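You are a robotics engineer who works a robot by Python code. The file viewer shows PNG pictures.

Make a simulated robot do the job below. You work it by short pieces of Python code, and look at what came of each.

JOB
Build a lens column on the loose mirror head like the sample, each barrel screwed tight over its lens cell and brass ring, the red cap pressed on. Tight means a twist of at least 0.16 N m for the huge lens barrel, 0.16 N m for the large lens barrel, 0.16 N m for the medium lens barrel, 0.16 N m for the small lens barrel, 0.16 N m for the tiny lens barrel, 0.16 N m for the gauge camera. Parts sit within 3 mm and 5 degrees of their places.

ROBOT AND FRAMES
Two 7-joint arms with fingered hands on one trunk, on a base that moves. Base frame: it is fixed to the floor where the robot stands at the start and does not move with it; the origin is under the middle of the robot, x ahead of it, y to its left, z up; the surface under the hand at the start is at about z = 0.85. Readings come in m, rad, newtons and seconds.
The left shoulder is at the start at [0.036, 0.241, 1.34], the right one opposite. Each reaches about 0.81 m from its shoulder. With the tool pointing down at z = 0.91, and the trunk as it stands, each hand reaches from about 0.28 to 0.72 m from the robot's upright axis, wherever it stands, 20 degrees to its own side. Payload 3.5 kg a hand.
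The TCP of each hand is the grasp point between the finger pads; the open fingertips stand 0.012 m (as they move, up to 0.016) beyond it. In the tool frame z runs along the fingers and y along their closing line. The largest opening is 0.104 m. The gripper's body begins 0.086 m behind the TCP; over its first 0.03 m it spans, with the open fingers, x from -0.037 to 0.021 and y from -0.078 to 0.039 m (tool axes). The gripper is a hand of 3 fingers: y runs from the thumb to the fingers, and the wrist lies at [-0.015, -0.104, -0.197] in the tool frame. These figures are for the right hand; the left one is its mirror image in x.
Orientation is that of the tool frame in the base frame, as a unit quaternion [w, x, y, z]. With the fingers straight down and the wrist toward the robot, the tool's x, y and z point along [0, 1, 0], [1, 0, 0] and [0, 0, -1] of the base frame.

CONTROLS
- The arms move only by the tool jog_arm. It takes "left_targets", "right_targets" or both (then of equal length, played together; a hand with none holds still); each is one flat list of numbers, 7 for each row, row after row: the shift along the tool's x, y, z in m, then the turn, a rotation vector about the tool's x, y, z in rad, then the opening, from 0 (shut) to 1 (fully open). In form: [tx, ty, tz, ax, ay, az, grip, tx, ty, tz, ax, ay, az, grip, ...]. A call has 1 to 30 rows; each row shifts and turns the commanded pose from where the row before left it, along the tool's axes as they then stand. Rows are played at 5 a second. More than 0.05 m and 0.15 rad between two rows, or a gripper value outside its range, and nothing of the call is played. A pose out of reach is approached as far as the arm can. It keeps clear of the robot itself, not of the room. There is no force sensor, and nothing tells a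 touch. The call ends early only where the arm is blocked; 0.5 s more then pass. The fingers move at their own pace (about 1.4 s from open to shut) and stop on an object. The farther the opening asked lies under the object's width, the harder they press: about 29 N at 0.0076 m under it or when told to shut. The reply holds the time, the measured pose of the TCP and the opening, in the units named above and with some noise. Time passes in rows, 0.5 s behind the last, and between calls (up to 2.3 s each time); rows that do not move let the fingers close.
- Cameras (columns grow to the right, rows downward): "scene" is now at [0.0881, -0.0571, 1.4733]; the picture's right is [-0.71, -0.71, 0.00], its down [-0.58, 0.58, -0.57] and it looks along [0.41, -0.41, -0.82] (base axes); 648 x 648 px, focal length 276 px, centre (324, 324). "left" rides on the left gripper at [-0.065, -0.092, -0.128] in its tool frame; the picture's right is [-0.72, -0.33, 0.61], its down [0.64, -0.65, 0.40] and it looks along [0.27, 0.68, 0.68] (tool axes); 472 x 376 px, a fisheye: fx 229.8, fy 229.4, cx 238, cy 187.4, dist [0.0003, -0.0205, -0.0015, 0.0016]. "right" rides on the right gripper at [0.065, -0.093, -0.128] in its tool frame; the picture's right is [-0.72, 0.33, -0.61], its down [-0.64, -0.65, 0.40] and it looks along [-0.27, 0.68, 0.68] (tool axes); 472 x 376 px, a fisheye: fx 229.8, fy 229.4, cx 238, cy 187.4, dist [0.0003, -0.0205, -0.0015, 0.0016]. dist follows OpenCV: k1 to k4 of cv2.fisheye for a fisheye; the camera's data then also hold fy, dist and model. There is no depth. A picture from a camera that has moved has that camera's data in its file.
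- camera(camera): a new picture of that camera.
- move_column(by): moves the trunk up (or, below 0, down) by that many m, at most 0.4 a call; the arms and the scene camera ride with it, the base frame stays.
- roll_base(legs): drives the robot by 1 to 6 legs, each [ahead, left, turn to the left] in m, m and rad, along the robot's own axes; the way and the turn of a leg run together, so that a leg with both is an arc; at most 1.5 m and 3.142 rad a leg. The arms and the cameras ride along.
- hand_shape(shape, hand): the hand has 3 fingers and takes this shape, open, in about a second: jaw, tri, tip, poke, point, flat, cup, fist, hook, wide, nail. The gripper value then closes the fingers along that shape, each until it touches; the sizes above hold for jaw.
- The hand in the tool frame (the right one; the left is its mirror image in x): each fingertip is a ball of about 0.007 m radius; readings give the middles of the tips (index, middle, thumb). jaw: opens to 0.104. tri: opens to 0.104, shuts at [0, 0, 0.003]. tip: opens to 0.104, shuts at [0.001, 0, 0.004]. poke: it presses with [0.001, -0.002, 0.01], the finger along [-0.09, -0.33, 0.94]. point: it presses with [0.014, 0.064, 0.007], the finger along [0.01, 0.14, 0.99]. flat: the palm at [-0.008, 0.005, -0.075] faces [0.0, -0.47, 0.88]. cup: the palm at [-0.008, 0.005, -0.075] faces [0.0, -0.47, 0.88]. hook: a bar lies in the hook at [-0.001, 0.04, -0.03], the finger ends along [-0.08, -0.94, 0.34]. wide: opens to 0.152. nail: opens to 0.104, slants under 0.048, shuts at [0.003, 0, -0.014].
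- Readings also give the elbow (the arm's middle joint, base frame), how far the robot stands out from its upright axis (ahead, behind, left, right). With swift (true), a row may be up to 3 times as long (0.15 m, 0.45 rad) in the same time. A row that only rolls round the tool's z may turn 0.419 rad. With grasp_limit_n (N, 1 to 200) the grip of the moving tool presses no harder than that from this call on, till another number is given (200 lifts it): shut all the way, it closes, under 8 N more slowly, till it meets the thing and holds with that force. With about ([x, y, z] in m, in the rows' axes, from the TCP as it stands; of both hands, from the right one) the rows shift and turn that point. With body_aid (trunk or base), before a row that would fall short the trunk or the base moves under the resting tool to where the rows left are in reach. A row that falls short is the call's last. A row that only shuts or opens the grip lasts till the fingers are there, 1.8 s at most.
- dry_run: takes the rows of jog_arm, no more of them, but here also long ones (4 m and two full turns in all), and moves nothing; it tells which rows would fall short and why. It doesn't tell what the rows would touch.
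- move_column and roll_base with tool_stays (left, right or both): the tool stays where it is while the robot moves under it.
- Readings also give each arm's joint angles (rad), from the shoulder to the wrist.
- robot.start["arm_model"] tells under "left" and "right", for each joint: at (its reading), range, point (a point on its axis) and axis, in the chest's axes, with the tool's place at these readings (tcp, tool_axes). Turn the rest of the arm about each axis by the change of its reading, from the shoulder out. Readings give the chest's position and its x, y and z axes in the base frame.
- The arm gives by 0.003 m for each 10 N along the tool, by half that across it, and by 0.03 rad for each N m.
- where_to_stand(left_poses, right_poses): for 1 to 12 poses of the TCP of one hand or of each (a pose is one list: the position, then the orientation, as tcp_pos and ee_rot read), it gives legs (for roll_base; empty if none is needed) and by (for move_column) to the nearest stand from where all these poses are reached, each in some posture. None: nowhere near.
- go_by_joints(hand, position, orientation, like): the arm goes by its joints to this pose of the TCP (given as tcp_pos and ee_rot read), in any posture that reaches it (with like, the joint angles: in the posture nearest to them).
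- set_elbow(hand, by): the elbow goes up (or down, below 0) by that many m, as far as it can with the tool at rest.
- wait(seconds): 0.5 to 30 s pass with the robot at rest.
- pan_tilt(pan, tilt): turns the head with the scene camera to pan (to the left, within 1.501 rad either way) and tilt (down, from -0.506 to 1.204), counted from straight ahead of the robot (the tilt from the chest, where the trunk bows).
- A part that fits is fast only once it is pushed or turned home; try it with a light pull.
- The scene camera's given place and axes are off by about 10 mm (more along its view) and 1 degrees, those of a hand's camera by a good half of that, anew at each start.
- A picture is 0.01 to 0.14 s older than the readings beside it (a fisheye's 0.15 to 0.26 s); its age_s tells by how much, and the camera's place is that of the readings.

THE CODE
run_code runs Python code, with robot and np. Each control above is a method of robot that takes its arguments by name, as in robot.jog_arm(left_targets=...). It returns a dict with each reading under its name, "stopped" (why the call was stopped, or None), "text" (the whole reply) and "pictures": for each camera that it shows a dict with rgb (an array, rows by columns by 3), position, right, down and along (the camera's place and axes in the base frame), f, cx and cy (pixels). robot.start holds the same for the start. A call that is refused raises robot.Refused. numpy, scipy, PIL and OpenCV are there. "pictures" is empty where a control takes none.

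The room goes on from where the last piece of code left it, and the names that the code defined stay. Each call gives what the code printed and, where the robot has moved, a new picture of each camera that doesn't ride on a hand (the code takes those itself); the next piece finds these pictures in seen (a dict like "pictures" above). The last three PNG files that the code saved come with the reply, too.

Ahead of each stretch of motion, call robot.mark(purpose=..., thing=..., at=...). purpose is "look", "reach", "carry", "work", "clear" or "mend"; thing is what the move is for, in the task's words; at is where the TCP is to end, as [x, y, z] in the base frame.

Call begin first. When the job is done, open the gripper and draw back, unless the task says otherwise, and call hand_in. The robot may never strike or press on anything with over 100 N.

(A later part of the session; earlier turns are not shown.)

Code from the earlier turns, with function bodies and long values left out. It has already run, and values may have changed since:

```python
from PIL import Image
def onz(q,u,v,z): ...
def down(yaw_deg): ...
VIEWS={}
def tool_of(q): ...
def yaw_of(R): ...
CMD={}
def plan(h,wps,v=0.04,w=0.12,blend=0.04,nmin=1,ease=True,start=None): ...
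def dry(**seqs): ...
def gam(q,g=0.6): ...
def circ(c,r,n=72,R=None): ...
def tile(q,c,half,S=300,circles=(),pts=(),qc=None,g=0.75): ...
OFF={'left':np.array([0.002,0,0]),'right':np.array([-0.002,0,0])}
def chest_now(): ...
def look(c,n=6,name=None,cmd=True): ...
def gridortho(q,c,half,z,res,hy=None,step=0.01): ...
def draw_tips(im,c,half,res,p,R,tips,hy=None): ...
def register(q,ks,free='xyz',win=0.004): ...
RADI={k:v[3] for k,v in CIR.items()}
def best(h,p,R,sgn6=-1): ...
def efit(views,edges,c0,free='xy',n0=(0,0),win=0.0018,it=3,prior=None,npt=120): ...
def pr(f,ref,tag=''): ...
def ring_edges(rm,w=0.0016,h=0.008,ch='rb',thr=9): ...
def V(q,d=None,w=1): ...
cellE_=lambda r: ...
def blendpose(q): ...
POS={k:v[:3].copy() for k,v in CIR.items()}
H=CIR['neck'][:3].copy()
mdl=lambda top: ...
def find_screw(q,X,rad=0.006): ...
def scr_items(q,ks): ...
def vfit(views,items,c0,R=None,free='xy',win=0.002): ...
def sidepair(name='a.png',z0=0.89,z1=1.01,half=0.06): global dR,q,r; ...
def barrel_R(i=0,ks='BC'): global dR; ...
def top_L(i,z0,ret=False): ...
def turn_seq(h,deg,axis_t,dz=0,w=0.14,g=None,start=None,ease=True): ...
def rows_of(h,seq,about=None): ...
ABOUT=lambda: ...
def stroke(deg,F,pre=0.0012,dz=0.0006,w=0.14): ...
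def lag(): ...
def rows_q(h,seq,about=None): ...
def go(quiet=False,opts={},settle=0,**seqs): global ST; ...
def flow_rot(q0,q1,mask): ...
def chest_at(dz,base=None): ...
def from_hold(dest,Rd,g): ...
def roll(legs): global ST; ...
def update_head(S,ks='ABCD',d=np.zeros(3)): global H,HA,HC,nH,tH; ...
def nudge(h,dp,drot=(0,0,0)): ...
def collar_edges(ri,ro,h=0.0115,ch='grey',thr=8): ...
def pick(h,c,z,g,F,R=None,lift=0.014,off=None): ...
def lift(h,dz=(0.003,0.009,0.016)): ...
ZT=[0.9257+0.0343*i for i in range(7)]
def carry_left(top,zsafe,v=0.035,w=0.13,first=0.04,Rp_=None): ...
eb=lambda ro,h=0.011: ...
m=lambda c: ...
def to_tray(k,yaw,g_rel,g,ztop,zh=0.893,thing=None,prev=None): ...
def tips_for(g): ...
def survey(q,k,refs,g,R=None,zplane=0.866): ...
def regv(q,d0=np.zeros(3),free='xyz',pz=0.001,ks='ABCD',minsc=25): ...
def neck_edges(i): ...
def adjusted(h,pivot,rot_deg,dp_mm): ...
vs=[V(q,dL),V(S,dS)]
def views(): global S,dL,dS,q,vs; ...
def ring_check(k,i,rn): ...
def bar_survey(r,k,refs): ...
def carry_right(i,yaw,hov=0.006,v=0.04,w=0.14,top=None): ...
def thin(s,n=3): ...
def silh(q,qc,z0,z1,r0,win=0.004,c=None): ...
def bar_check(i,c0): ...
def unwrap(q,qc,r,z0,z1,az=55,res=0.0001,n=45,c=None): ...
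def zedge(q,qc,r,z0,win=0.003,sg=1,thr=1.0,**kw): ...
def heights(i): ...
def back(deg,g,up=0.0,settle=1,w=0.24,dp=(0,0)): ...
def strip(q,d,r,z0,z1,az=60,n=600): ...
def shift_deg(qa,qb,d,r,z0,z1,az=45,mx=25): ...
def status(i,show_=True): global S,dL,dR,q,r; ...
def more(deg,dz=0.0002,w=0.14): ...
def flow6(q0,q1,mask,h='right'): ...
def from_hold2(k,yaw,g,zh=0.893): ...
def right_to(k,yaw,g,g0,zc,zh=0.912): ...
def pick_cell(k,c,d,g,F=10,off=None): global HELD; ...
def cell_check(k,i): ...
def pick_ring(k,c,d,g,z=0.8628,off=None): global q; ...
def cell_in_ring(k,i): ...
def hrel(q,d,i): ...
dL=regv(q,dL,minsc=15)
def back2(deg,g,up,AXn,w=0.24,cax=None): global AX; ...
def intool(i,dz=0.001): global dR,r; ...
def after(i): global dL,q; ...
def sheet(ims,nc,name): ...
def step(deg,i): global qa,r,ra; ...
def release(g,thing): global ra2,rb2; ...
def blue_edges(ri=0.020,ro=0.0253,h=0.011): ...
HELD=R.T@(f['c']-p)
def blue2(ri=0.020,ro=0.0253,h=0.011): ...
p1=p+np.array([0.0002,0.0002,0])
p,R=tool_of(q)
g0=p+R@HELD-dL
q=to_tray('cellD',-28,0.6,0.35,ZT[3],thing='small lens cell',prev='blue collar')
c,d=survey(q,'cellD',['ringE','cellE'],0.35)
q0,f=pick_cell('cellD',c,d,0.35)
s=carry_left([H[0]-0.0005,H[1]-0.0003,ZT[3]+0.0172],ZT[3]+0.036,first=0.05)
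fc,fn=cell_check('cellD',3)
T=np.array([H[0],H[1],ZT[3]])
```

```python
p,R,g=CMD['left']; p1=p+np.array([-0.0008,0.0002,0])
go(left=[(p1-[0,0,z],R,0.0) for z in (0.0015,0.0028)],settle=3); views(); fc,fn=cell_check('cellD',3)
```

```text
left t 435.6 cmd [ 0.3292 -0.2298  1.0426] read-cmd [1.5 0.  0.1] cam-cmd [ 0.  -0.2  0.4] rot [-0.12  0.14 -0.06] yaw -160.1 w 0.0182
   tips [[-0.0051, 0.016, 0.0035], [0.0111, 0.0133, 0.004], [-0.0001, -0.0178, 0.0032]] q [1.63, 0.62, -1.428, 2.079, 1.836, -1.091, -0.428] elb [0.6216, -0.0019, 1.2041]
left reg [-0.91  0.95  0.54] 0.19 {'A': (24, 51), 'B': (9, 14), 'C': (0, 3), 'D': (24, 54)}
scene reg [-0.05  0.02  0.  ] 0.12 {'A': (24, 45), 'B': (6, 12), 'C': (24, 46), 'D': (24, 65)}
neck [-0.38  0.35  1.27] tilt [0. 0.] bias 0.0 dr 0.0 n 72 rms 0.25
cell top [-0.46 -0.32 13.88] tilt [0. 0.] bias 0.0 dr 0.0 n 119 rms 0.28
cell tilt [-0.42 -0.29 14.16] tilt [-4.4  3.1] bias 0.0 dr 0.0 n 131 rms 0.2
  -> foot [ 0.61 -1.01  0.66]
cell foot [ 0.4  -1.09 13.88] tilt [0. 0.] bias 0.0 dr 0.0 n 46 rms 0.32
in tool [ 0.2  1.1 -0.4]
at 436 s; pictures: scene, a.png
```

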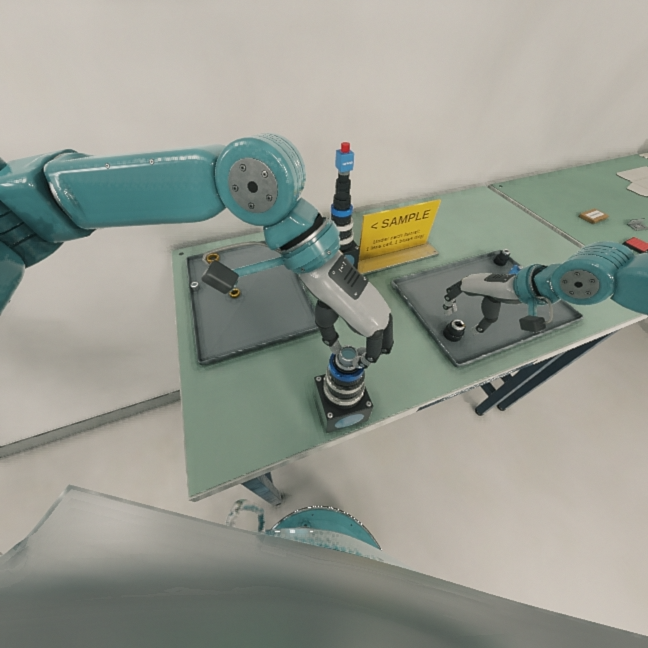

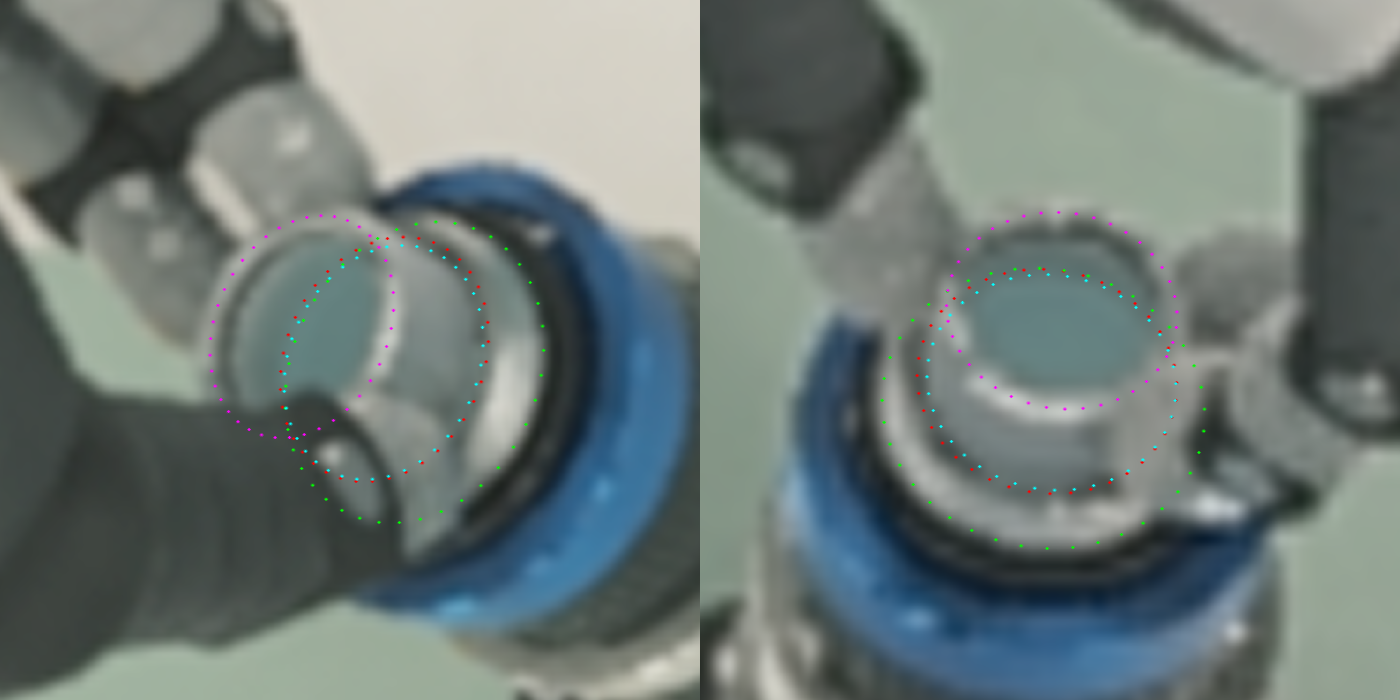

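```python
p,R,g=CMD['left']; p1=p+np.array([0.0,0.0003,0])
go(left=[(p1-[0,0,z],R,0.0) for z in (0.0006,0.0018,0.003)],settle=2); views(); fc,fn=cell_check('cellD',3)
C,cc=chest_now()
for y in (-50,-40,-30,-20,-10): print(y,best('left',np.r_[POS['ringD'][:2],0.863]-down(y)@OFF['left'],down(y)))
```

```text
left t 436.9 cmd [ 0.3292 -0.2295  1.0396] read-cmd [ 0.7  0.1 -0.4] cam-cmd [ 0.5 -0.1  1.3] rot [-0.29  0.07  0.02] yaw -160.0 w 0.0181
   tips [[-0.0051, 0.016, 0.0035], [0.0111, 0.0133, 0.004], [-0.002, -0.0177, 0.0025]] q [1.627, 0.62, -1.429, 2.08, 1.829, -1.087, -0.426] elb [0.62, -0.0016, 1.2038]
left reg [-0.17  0.96 -0.04] 0.14 {'A': (24, 54), 'B': (8, 14), 'C': (0, 5), 'D': (24, 55)}
scene reg [-0.06 -0.01  0.  ] 0.12 {'A': (24, 46), 'B': (0, 5), 'C': (24, 46), 'D': (24, 67)}
neck [-0.02  0.07  1.07] tilt [0. 0.] bias 0.0 dr 0.0 n 67 rms 0.2
cell top [-0.91  0.33 11.8 ] tilt [0. 0.] bias 0.0 dr 0.0 n 124 rms 0.33
cell tilt [-0.94  0.47 12.  ] tilt [-3.  2.] bias 0.0 dr 0.0 n 122 rms 0.26
  -> foot [-0.23 -0.01 -1.5 ]
cell foot [-1.00e-02 -1.37e+00  1.18e+01] tilt [0. 0.] bias 0.0 dr 0.0 n 36 rms 0.2
in tool [-0.   0.7 -0.8]
-50 (array([ 1.52,  0.2 ,  2.18,  0.41, -1.58, -0.66, -0.78]), np.float64(0.38), array([ 0.31,  0.32, -0.03]), array([ 0.56,  0.44, -0.09]))
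-40 (array([ 1.24,  0.11,  0.98,  0.54, -0.58, -0.88, -0.38]), np.float64(0.51), array([ 0.31,  0.3 , -0.08]), array([ 0.56,  0.42, -0.09]))
-30 (array([ 1.15,  0.15,  0.55,  0.58, -0.4 , -0.93,  0.01]), np.float64(0.54), array([ 0.3,  0.3, -0.1]), array([ 0.56,  0.41, -0.09]))
-20 (array([ 1.19,  0.11,  0.66,  0.54, -0.67, -0.91,  0.24]), np.float64(0.51), array([ 0.31,  0.29, -0.09]), array([ 0.57,  0.39, -0.09]))
-10 (array([ 1.52,  0.07,  2.18,  0.41, -2.44, -0.61,  0.59]), np.float64(0.37), array([ 0.32,  0.29, -0.03]), array([ 0.58,  0.37, -0.09]))
at 437 s; pictures: scene, a.png
```

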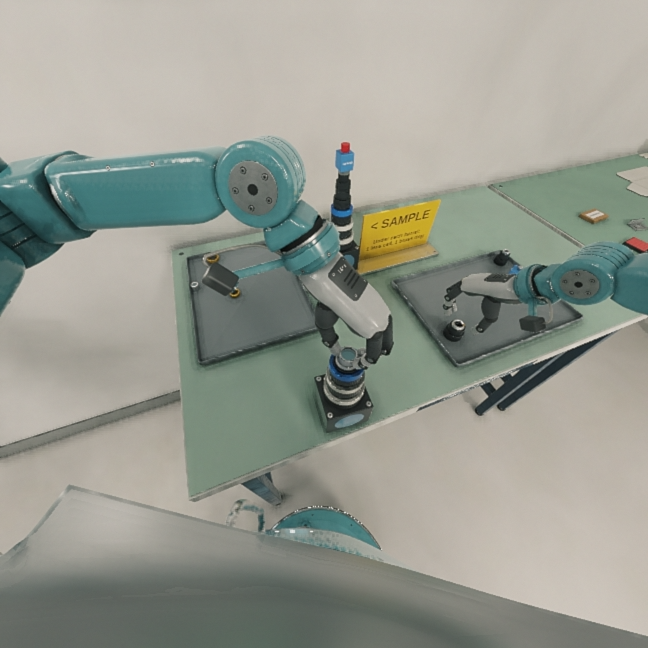

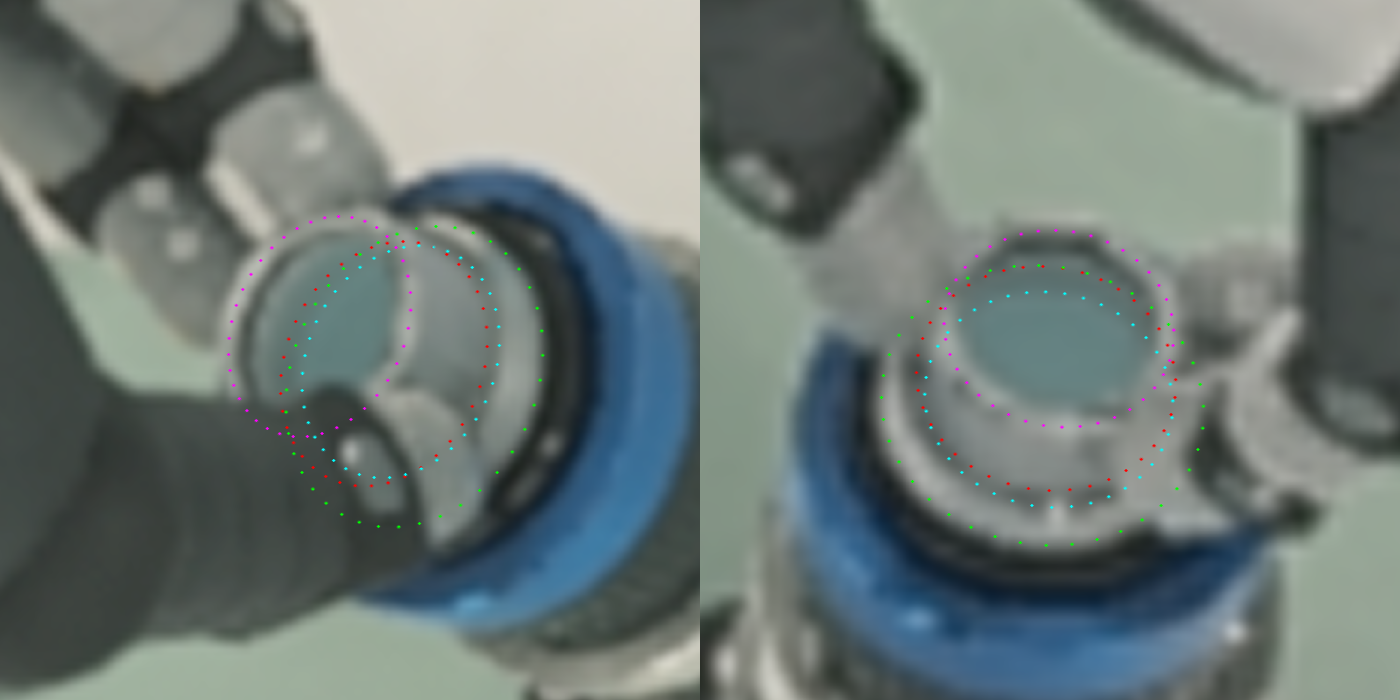

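```python
for yaw in (-45,-30):
    p,R,_=CMD['left']; Rk=down(yaw); pk=POS['ringD']-Rk@OFF['left']; y0=yaw_of(R); zs=ZT[3]+0.036; dd=np.r_[(pk-p)[:2]/np.linalg.norm((pk-p)[:2]),0]
    s=plan('left',[([p[0],p[1],zs],None,None),(np.r_[p[:2],zs+0.004]+0.07*dd,down(y0+0.25*(yaw-y0)),None),([pk[0],pk[1],0.918],Rk,0.36),([pk[0],pk[1],0.893],Rk,0.36)],v=0.04,w=0.14,blend=0.02)
    dry(left=s+[(np.r_[pk[:2],0.86]+0.004*dd,Rk,0.36)])
print([k for k in VIEWS if k[0]=='L'])
cR=POS['ringD']
ims=[]
for nm in ('L12','L20','L34'):
    try: ims.append(draw_tips(gridortho(VIEWS[nm],cR,0.06,0.866,0.0002),cR,0.06,0.0002,cR-down(-35)@OFF['left'],down(-35),tips_for(0.36)))
    except Exception as e: print(nm,e)
sheet(ims,3,'a.png')
```

```text
20 rows: every row is in reach
21 rows: every row is in reach
['L3', 'L4', 'L0', 'L1', 'L2', 'L4b', 'L5', 'L6', 'L7', 'L8', 'L9', 'L10', 'L11', 'L12', 'L13', 'L14', 'L15', 'L16', 'L17', 'L18', 'L19', 'L20', 'L21', 'L22', 'L23', 'L23b', 'L14b', 'L20b', 'L11b', 'L6b', 'L25', 'L29', 'L31', 'L32', 'L33', 'L34']
at 437 s; pictures: scene, a.png
```

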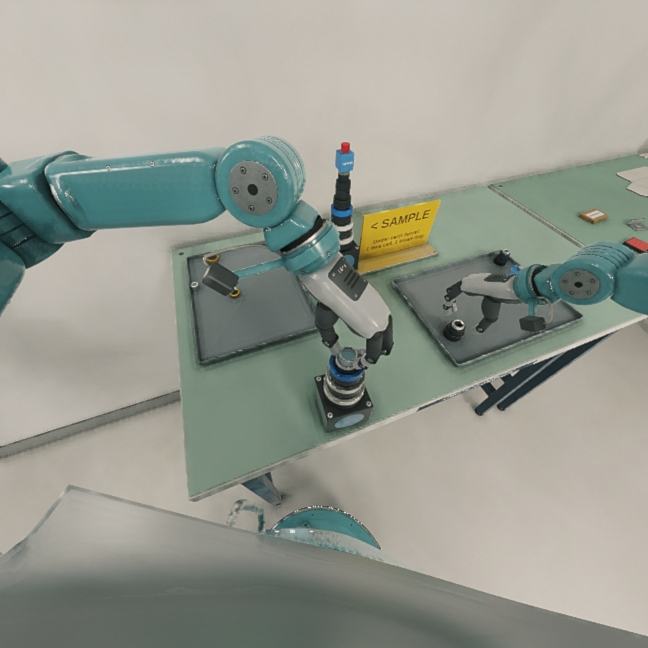

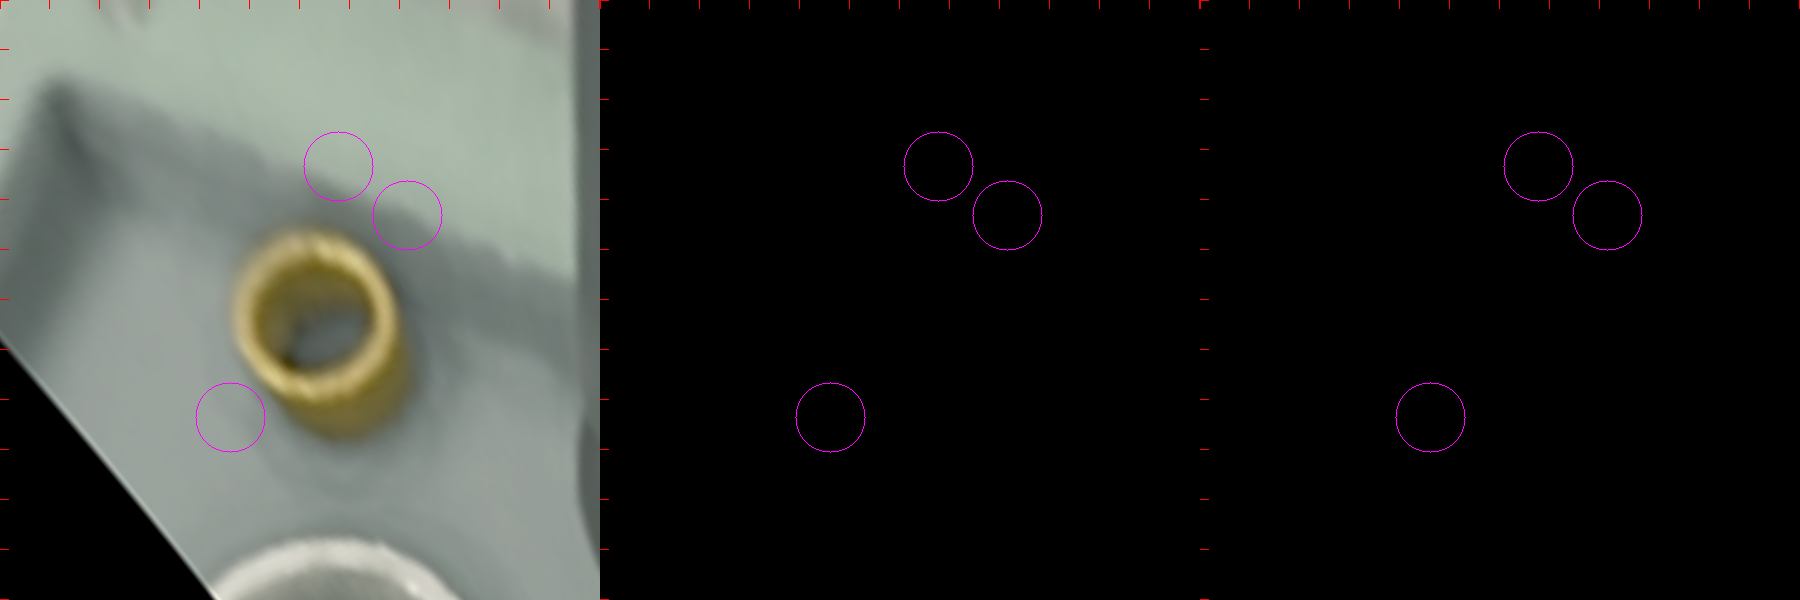

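```python
p,R,_=CMD['left']; yaw=-26; Rk=down(yaw); FT=np.array([0.0026,0.0258,0]); pk=POS['ringD']-Rk@FT; y0=yaw_of(R); zs=ZT[3]+0.036; dd=np.r_[(pk-p)[:2]/np.linalg.norm((pk-p)[:2]),0]
robot.mark(purpose="clear",thing="small lens cell",at=[float(v) for v in p])
go(left=[(p,R,0.32)],quiet=True)
s=plan('left',[([p[0],p[1],zs],None,None),(np.r_[p[:2],zs+0.004]+0.07*dd,down(y0+0.25*(yaw-y0)),None),([pk[0],pk[1],0.918],Rk,0.36),([pk[0],pk[1],0.893],Rk,0.36)],v=0.04,w=0.14,blend=0.02)
robot.mark(purpose="reach",thing="small brass ring",at=[float(pk[0]),float(pk[1]),0.871])
go(left=s,settle=4)
q=look('left',8); S=look('scene',8); dS=regv(S,free='xy')
fc=efit([V(S,dS)],cellE_(RADI['cellD']),T+[0,0,0.0083],'z',win=0.0015); pr(fc,T,'cell')
for fr in ('xy','xyz'):
    f=efit([V(q)],ring_edges(RADI['ringD']),POS['ringD'],fr,win=0.003); pr(f,POS['ringD'],'ringD '+fr)
c=f['c']
im=draw_tips(gridortho(q,c,0.06,0.866,0.0002),c,0.06,0.0002,CMD['left'][0],Rk,tips_for(0.36))
sheet([im,tile(q,c,0.06,600,pts=f['pts'][0]),tile(S,T,0.05,600)],3,'a.png')
Image.fromarray(gam(q)['rgb']).resize((944,752),Image.BICUBIC).save('b.png')
```

```text
left t 443.0 cmd [ 0.8432 -0.2629  0.893 ] read-cmd [ 1.2  0.4 -1.5] cam-cmd [ 0.  -0.4 -1.5] rot [ 0.02  0.08 -0.14] yaw -26.1 w 0.0357
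   tips [[-0.0062, 0.0249, 0.0036], [0.0108, 0.026, 0.0041], [0.0, -0.0262, 0.0035]] q [1.445, 0.733, -1.58, 0.953, 0.983, -0.892, 0.981] elb [0.6283, 0.037, 1.1605]
scene reg [-0.07 -0.01  0.  ] 0.13 {'A': (24, 50), 'B': (6, 15), 'C': (24, 46), 'D': (24, 66)}
cell [0.   0.   8.34] tilt [0. 0.] bias 0.0 dr 0.0 n 105 rms 0.35
ringD xy [2.55 0.71 0.  ] tilt [0. 0.] bias 0.0 dr 0.0 n 127 rms 0.29
ringD xyz [ 4.    0.85 -1.68] tilt [0. 0.] bias 0.0 dr 0.0 n 128 rms 0.27
at 443 s; pictures: scene, a.png, b.png
```

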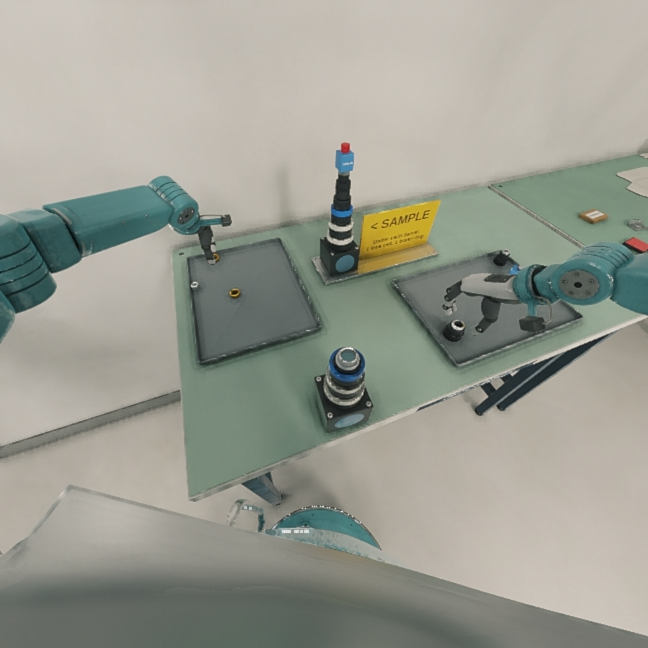

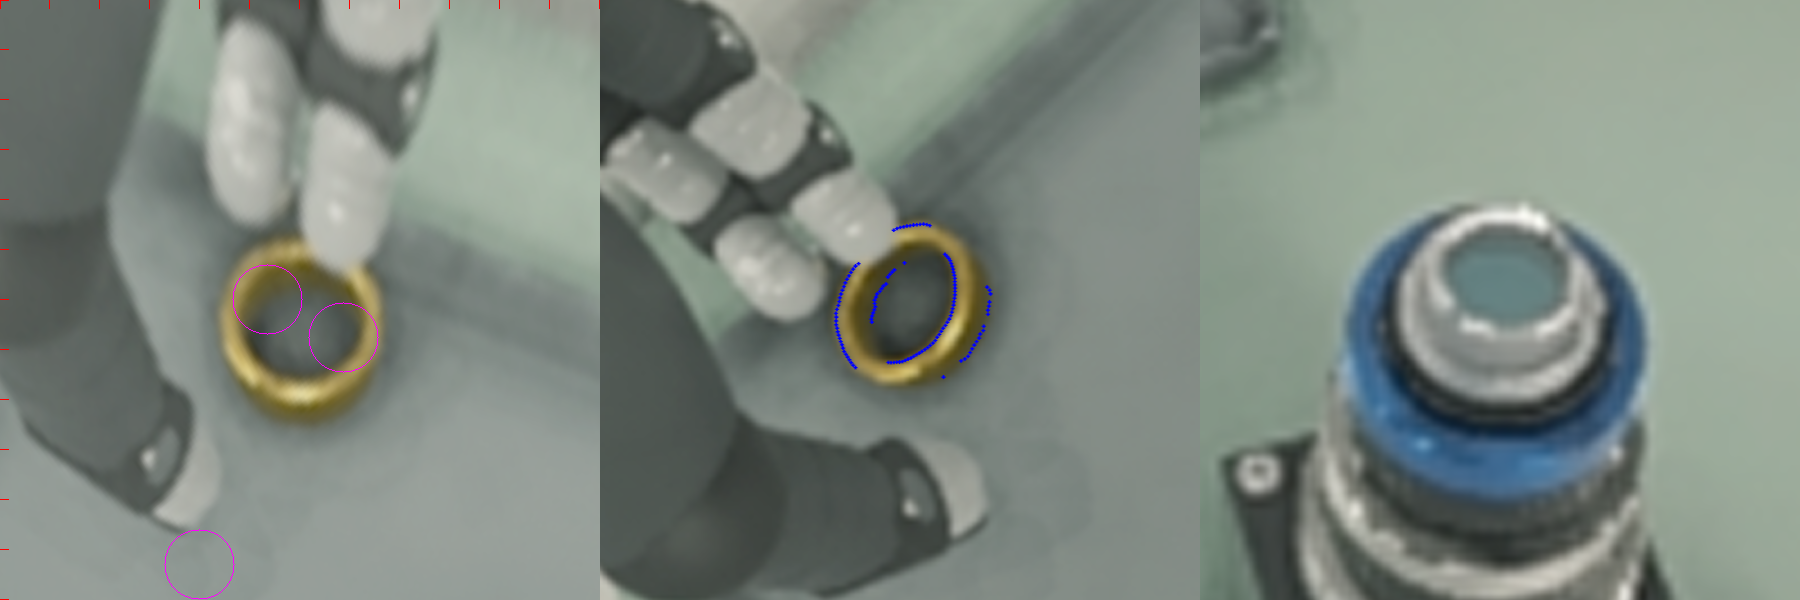

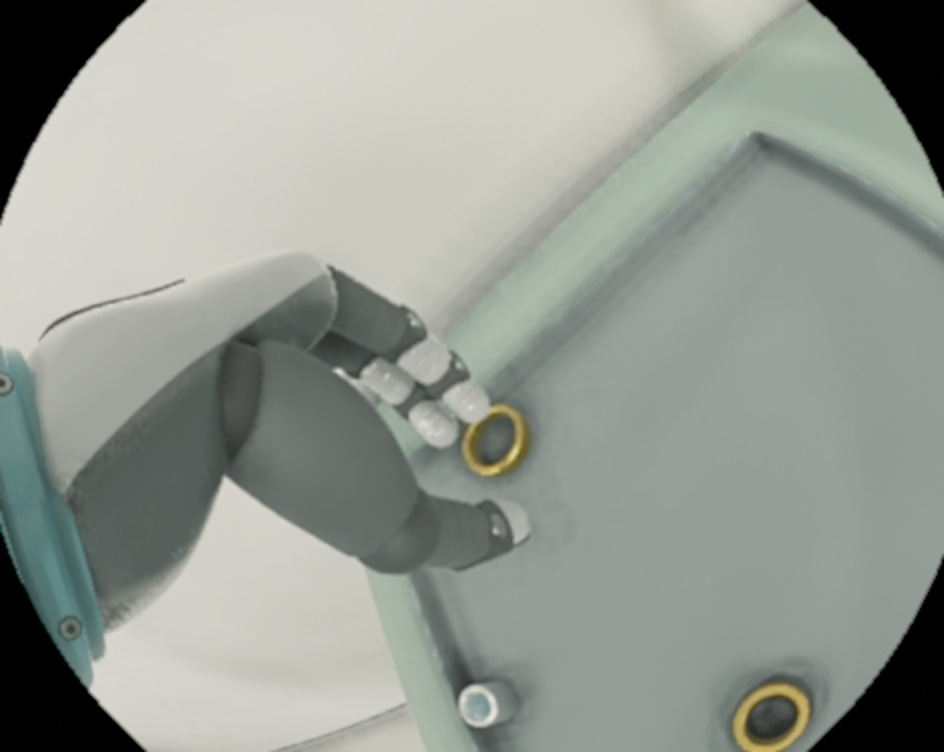

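```python
VIEWS['L50']=q
d,e=register(q,['ringE','cellE']); print(np.round(d*1e3,1),e)
f=efit([V(q)],ring_edges(RADI['ringE']),POS['ringE']+d,'xyz',win=0.002); pr(f,POS['ringE'],'ringE')
f=efit([V(q)],ring_edges(RADI['ringD']),POS['ringD']+[0.002,0,d[2]],'xy',win=0.002); pr(f,POS['ringD'],'ringD'); c=f['c']
cE=POS['cellE']+d
ims=[gridortho(q,cE,0.04,z,0.000125) for z in (0.8695,0.866,0.8557)]
ims=[draw_tips(im,cE,0.04,0.000125,cE-down(-22)@OFF['left'],down(-22),tips_for(0.25)) for im in ims]
sheet(ims,3,'a.png')
```

```text
[-0.1  0.1  1.7] 0.28
ringE [-0.91  1.25 -3.07] tilt [0. 0.] bias 0.0 dr 0.0 n 86 rms 0.2
ringD [1.19 0.53 1.69] tilt [0. 0.] bias 0.0 dr 0.0 n 129 rms 0.35
at 443 s; pictures: a.png
```

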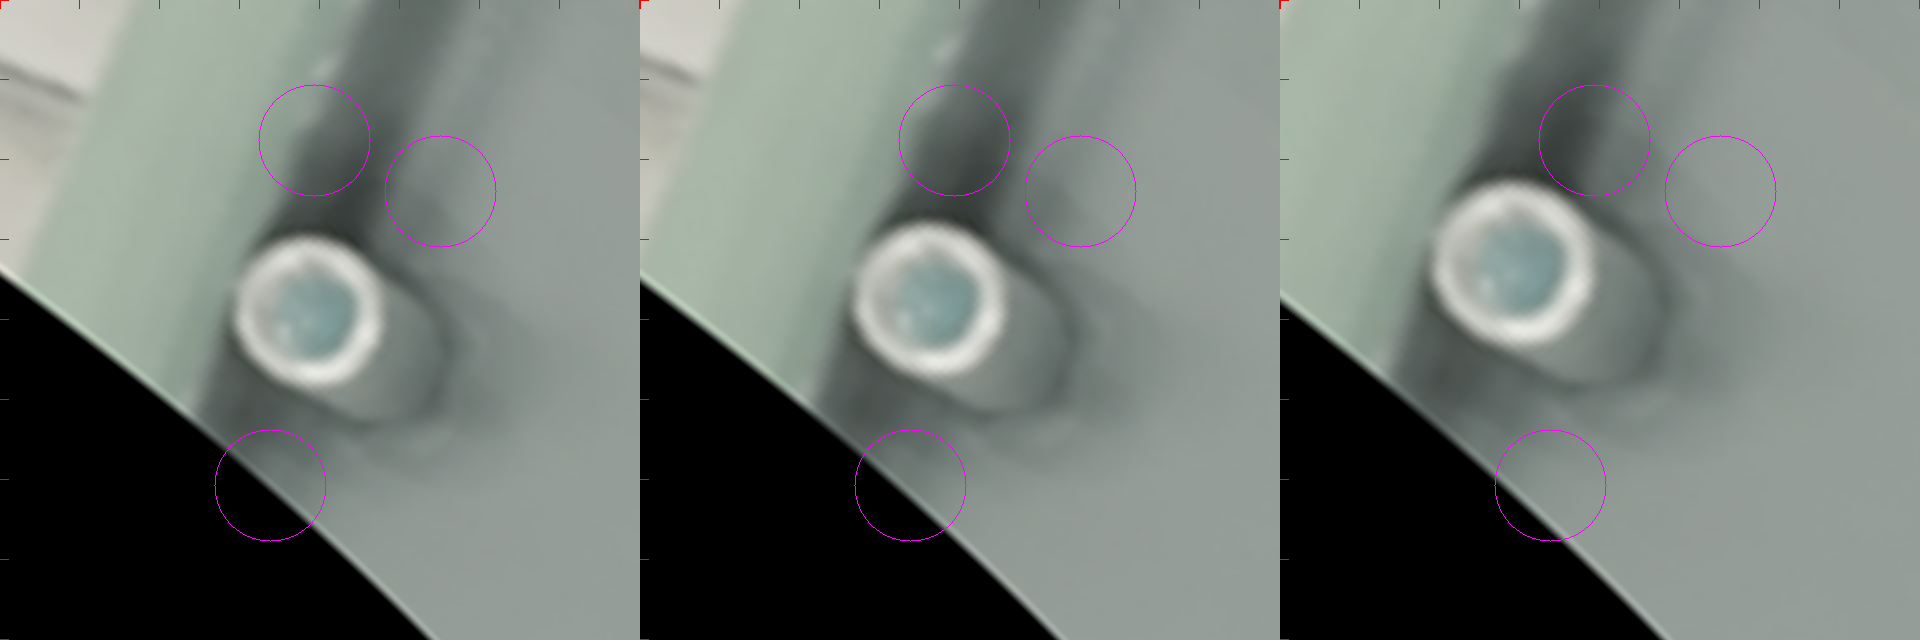

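```python
Rk=CMD['left'][1]; pd=c-Rk@(FT+[0,0.0008,0]); pd[2]=0.8715; u=-Rk[:,1]
robot.mark(purpose="work",thing="small brass ring (slide it clear of the tray wall)",at=[float(v) for v in pd+0.022*u])
s=plan('left',[(pd+[0,0,0.008],Rk,0.36),(pd,Rk,0.36)],v=0.008,blend=0.004)
s+=plan('left',[(pd+0.022*u,Rk,0.36)],v=0.006,start=list(s[-1]))
cn=c+0.022*u; ph=cn-Rk@OFF['left']; ph[2]=0.886
s+=plan('left',[(pd+0.022*u+[0,0,0.011],Rk,0.36),(ph,Rk,0.36)],v=0.010,blend=0.005,start=list(s[-1]))
dry(left=s); go(left=s,settle=3)
q=look('left',8)
d,e=register(q,['ringE','cellE']); print(np.round(d*1e3,1),e)
f=efit([V(q)],ring_edges(RADI['ringD']),np.r_[cn[:2],0.8637+d[2]],'xy',win=0.004); pr(f,cn,'ringD'); c=f['c']
im=draw_tips(gridortho(q,c,0.06,0.866,0.0002),c,0.06,0.0002,c-Rk@OFF['left'],Rk,tips_for(0.36))
sheet([im,tile(q,c,0.06,600,pts=f['pts'][0])],2,'a.png')
```

```text
17 rows: every row is in reach
left t 447.1 cmd [ 0.8481 -0.2635  0.886 ] read-cmd [0.6 1.1 0.4] cam-cmd [0.  1.3 0.4] rot [-0.01  0.15 -0.04] yaw -26.0 w 0.0358
   tips [[-0.0062, 0.0249, 0.0036], [0.0108, 0.026, 0.0041], [0.0, -0.0262, 0.0035]] q [1.421, 0.717, -1.55, 0.909, 0.979, -0.878, 0.949] elb [0.6244, 0.0326, 1.151]
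[ 0.6 -0.7  0.9] 0.25
ringD [ 1.27 -0.4  -0.78] tilt [0. 0.] bias 0.0 dr 0.0 n 80 rms 0.28
at 447 s; pictures: scene, a.png
```

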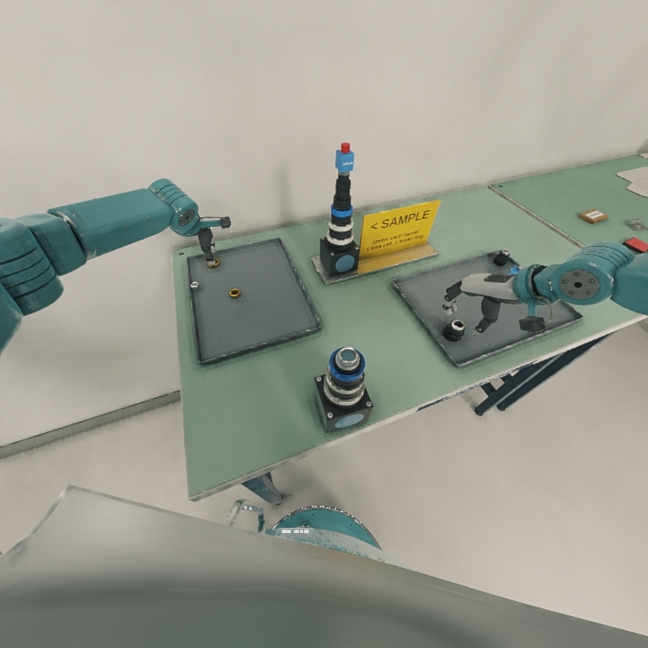

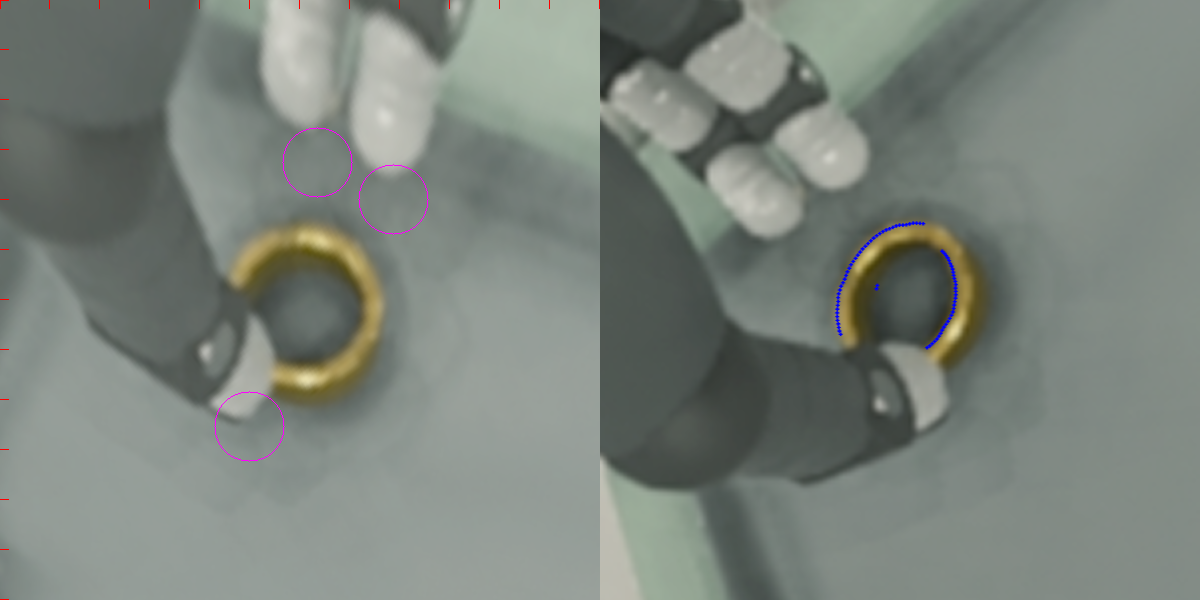

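```python
robot.mark(purpose="reach",thing="small brass ring",at=[float(c[0]),float(c[1]),0.863])
HELD=pick_ring('ringD',c,np.array([0,0,0.0002]),0.36,off=np.array([0.002,0.0003,0]))
```

```text
left t 449.2 cmd [ 0.8491 -0.2638  0.863 ] read-cmd [0.6 0.2 3.3] cam-cmd [0.3 0.2 4. ] rot [-0.37  0.07 -0.12] yaw -26.1 w 0.0239
   tips [[-0.0066, 0.0172, 0.0036], [0.0108, 0.0196, 0.0039], [-0.0001, -0.024, 0.0029]] q [1.381, 0.681, -1.541, 0.838, 0.976, -0.824, 0.937] elb [0.6212, 0.0231, 1.1389]
(array([ 0.0034514 , -0.00181854,  0.00250011]), 0.28) (array([ 0.0049, -0.0021]), np.float64(0.0225))
left t 450.5 cmd [ 0.8491 -0.2638  0.881 ] read-cmd [-1.   0.2 -0.2] cam-cmd [-1.1 -0.5 -0.7] rot [-0.12 -0.12 -0.06] yaw -26.1 w 0.0241
   tips [[-0.0066, 0.0172, 0.0036], [0.0108, 0.0196, 0.0039], [-0.0004, -0.0227, 0.003]] q [1.403, 0.707, -1.534, 0.89, 0.967, -0.866, 0.946] elb [0.6224, 0.0315, 1.1485]
floor xy [ 4.11 -1.5   2.8 ] [0. 0.] 76 0.32
floor xyab [ 3.85 -1.06  2.8 ] [ 1.5 -4. ] 85 0.3
lifted xy [ 4.29 -0.03  2.8 ] [0. 0.] 75 0.34
lifted xyab [ 4.37 -0.58  2.8 ] [ 0.  -5.2] 104 0.31
at 451 s; pictures: scene, a.png
```

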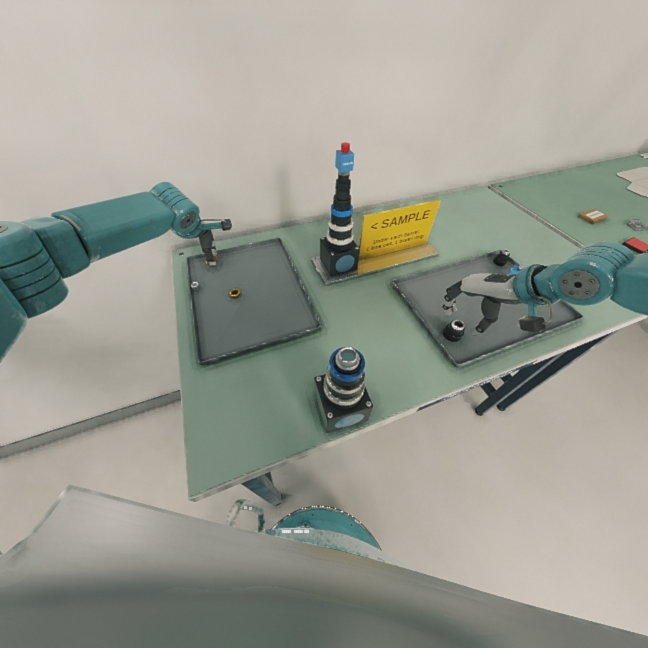

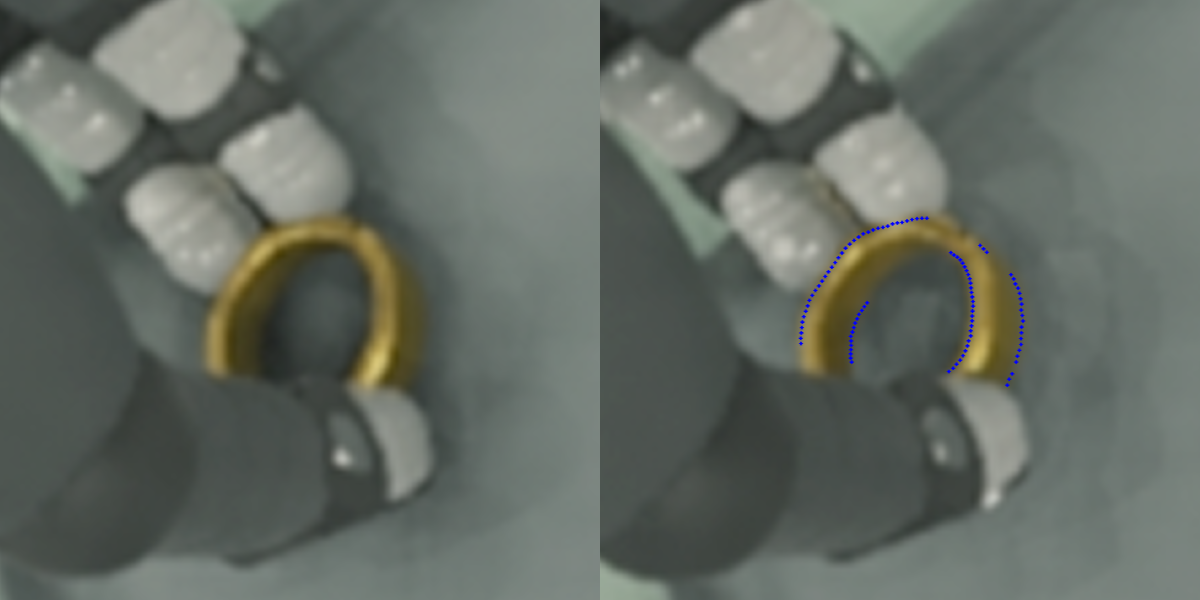

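```python
HELD=np.array([0.0042,-0.0006,0.0028])
s=carry_left([H[0]-0.001,H[1]+0.0005,ZT[3]+0.0195],ZT[3]+0.038,v=0.03,w=0.12); print(len(s))
go(left=s,settle=4); views(); f=ring_check('ringD',3,0); cell_in_ring('cellD',3)
```

```text
24
left t 456.6 cmd [ 0.3265 -0.2268  1.0509] read-cmd [0.8 2.1 1. ] cam-cmd [1.2 0.8 1.3] rot [-0.01 -0.02  0.02] yaw -160.0 w 0.0
   tips [[-0.0063, 0.0029, 0.0041], [0.0117, 0.0019, 0.0045], [0.0005, -0.0064, 0.0032]] q [1.656, 0.616, -1.415, 2.089, 1.855, -1.101, -0.405] elb [0.6213, -0.0028, 1.2114]
left reg [-0.61  0.91 -0.29] 0.12 {'A': (24, 52), 'B': (8, 16), 'C': (0, 2), 'D': (24, 50)}
scene reg [-0.12  0.05  0.  ] 0.12 {'A': (24, 46), 'B': (6, 13), 'C': (24, 49), 'D': (24, 64)}
ring xyz [ 7.57 -3.56 -8.59] tilt [0. 0.] bias 0.0 dr 0.0 n 7 rms 0.08
ring tilt [ 1.3  -1.01 -6.91] tilt [-19.    5.3] bias 1.01 dr 0.0 n 92 rms 0.17
ring bottom [  3.95  -1.75 -14.91] in tool [ 5.3 -2.  29.5]
 only L [ 0.92 -0.95 -6.91] tilt [-19.    5.3] bias 1.29 dr 0.0 n 48 rms 0.18
 only S [ 1.19 -1.56 -6.91] tilt [-19.    5.3] bias 0.95 dr 0.0 n 34 rms 0.04
cell inner LS [-1.02 -3.14  6.03] tilt [0. 0.] bias 0.0 dr 0.0 n 10 rms 0.28
cell ridge LS [ -79.53 -117.18 -145.66] tilt [0. 0.] bias 0.0 dr 0.0 n 8 rms 0.12
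neck [ 0.08 -0.29  0.21] tilt [0. 0.] bias 0.0 dr 0.0 n 80 rms 0.1
at 457 s; pictures: scene, a.png
```

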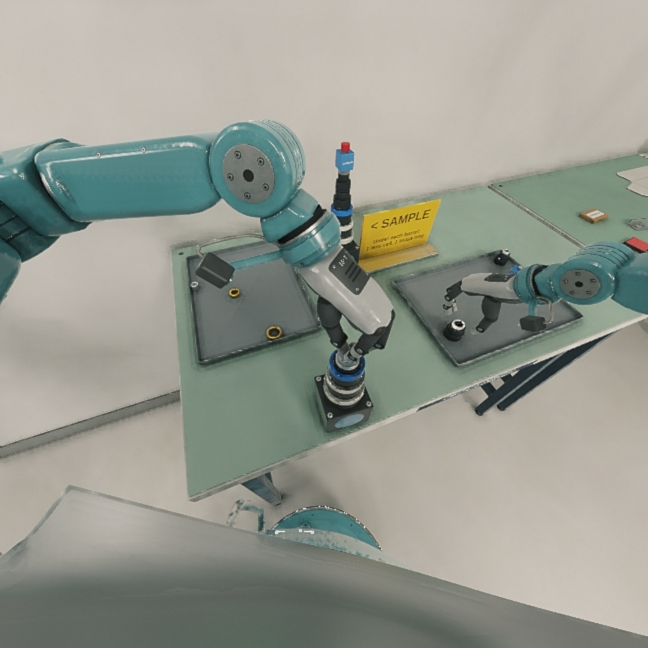

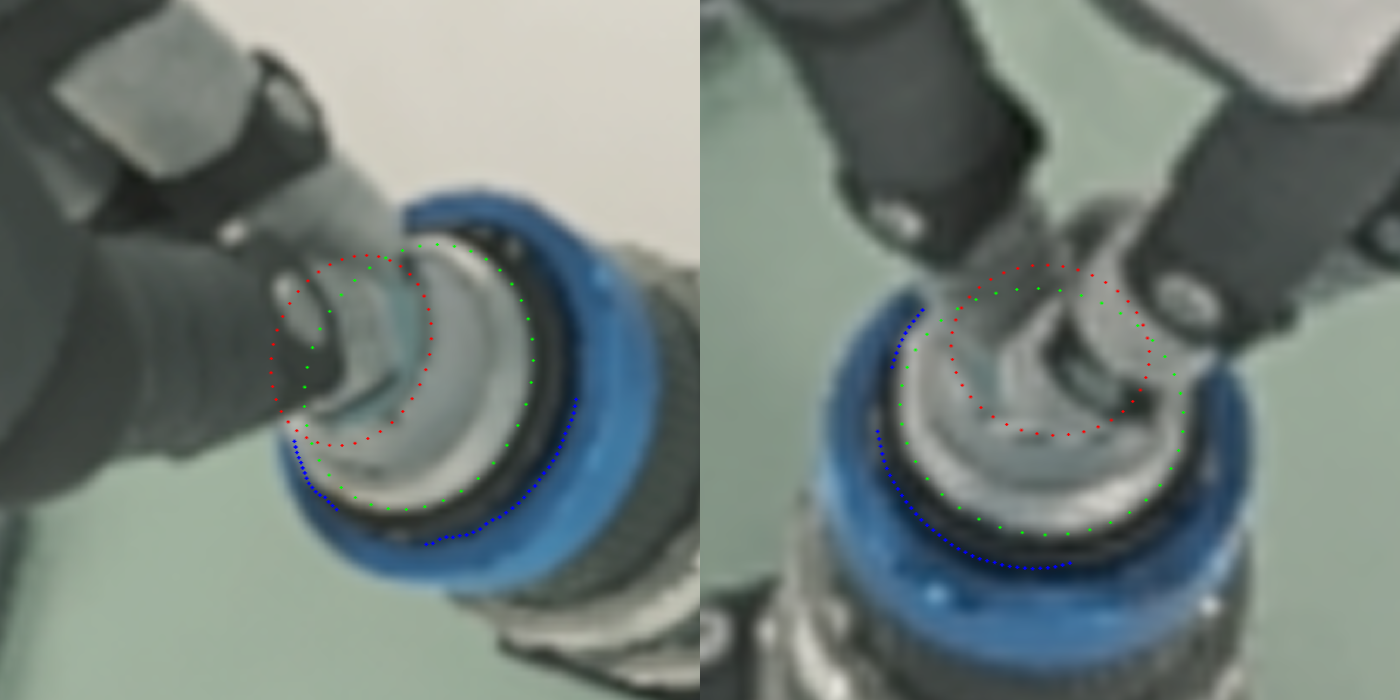

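```python
S=look('scene',10); dS=regv(S,free='xy'); qc=V(S,dS)[1]
g0=onz(qc,np.array([274.,332.5]),0.862); print(g0)
f=efit([V(S,dS)],ring_edges(RADI['ringD']),np.r_[g0[:2],0.8637],'xy',win=0.004); pr(f,np.zeros(3),'ringD'); cD=f['c']
fe=efit([V(S,dS)],ring_edges(RADI['ringE']),POS['ringE'],'xy',win=0.003); pr(fe,POS['ringE'],'ringE')
cD=cD-(fe['c']-POS['ringE']); print(cD, cD[:2]@np.array([0.927,-0.375]))
sheet([gridortho(S,cD,0.06,0.866,0.0002),tile(S,cD,0.06,600,pts=f['pts'][0]),tile(S,np.array([H[0],H[1],ZT[3]]),0.05,600)],3,'a.png')
```

```text
scene reg [-0.12  0.05  0.  ] 0.12 {'A': (24, 46), 'B': (6, 13), 'C': (24, 49), 'D': (24, 64)}
Traceback (most recent call last):
  File "code163", line 2, in <module>
    g0=onz(qc,np.array([274.,332.5]),0.862); print(g0)
TypeError: onz() missing 1 required positional argument: 'z'
at 457 s; pictures: none, as the robot has not moved
```

```python
g0=np.array(onz(qc,274.,332.5,0.862)); print(g0)
f=efit([V(S,dS)],ring_edges(RADI['ringD']),np.r_[g0[:2],0.8637],'xy',win=0.004); pr(f,np.zeros(3),'ringD'); cD=f['c']
fe=efit([V(S,dS)],ring_edges(RADI['ringE']),POS['ringE'],'xy',win=0.003); pr(fe,POS['ringE'],'ringE')
cD=cD-(fe['c']-POS['ringE']); print(cD, cD[:2]@np.array([0.927,-0.375]))
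sheet([gridortho(S,cD,0.06,0.866,0.0002),tile(S,cD,0.06,600,pts=f['pts'][0]),tile(S,np.array([H[0],H[1],ZT[3]]),0.05,600)],3,'a.png')
```

```text
[ 0.54643171 -0.2402174   0.862     ]
ringD [ 547.56 -240.92  863.7 ] tilt [0. 0.] bias 0.0 dr 0.0 n 199 rms 0.32
ringE [ 2.63 -0.85  0.  ] tilt [0. 0.] bias 0.0 dr 0.0 n 195 rms 0.25
[ 0.54492673 -0.2400708   0.8637    ] 0.595173630132091
at 457 s; pictures: a.png
```

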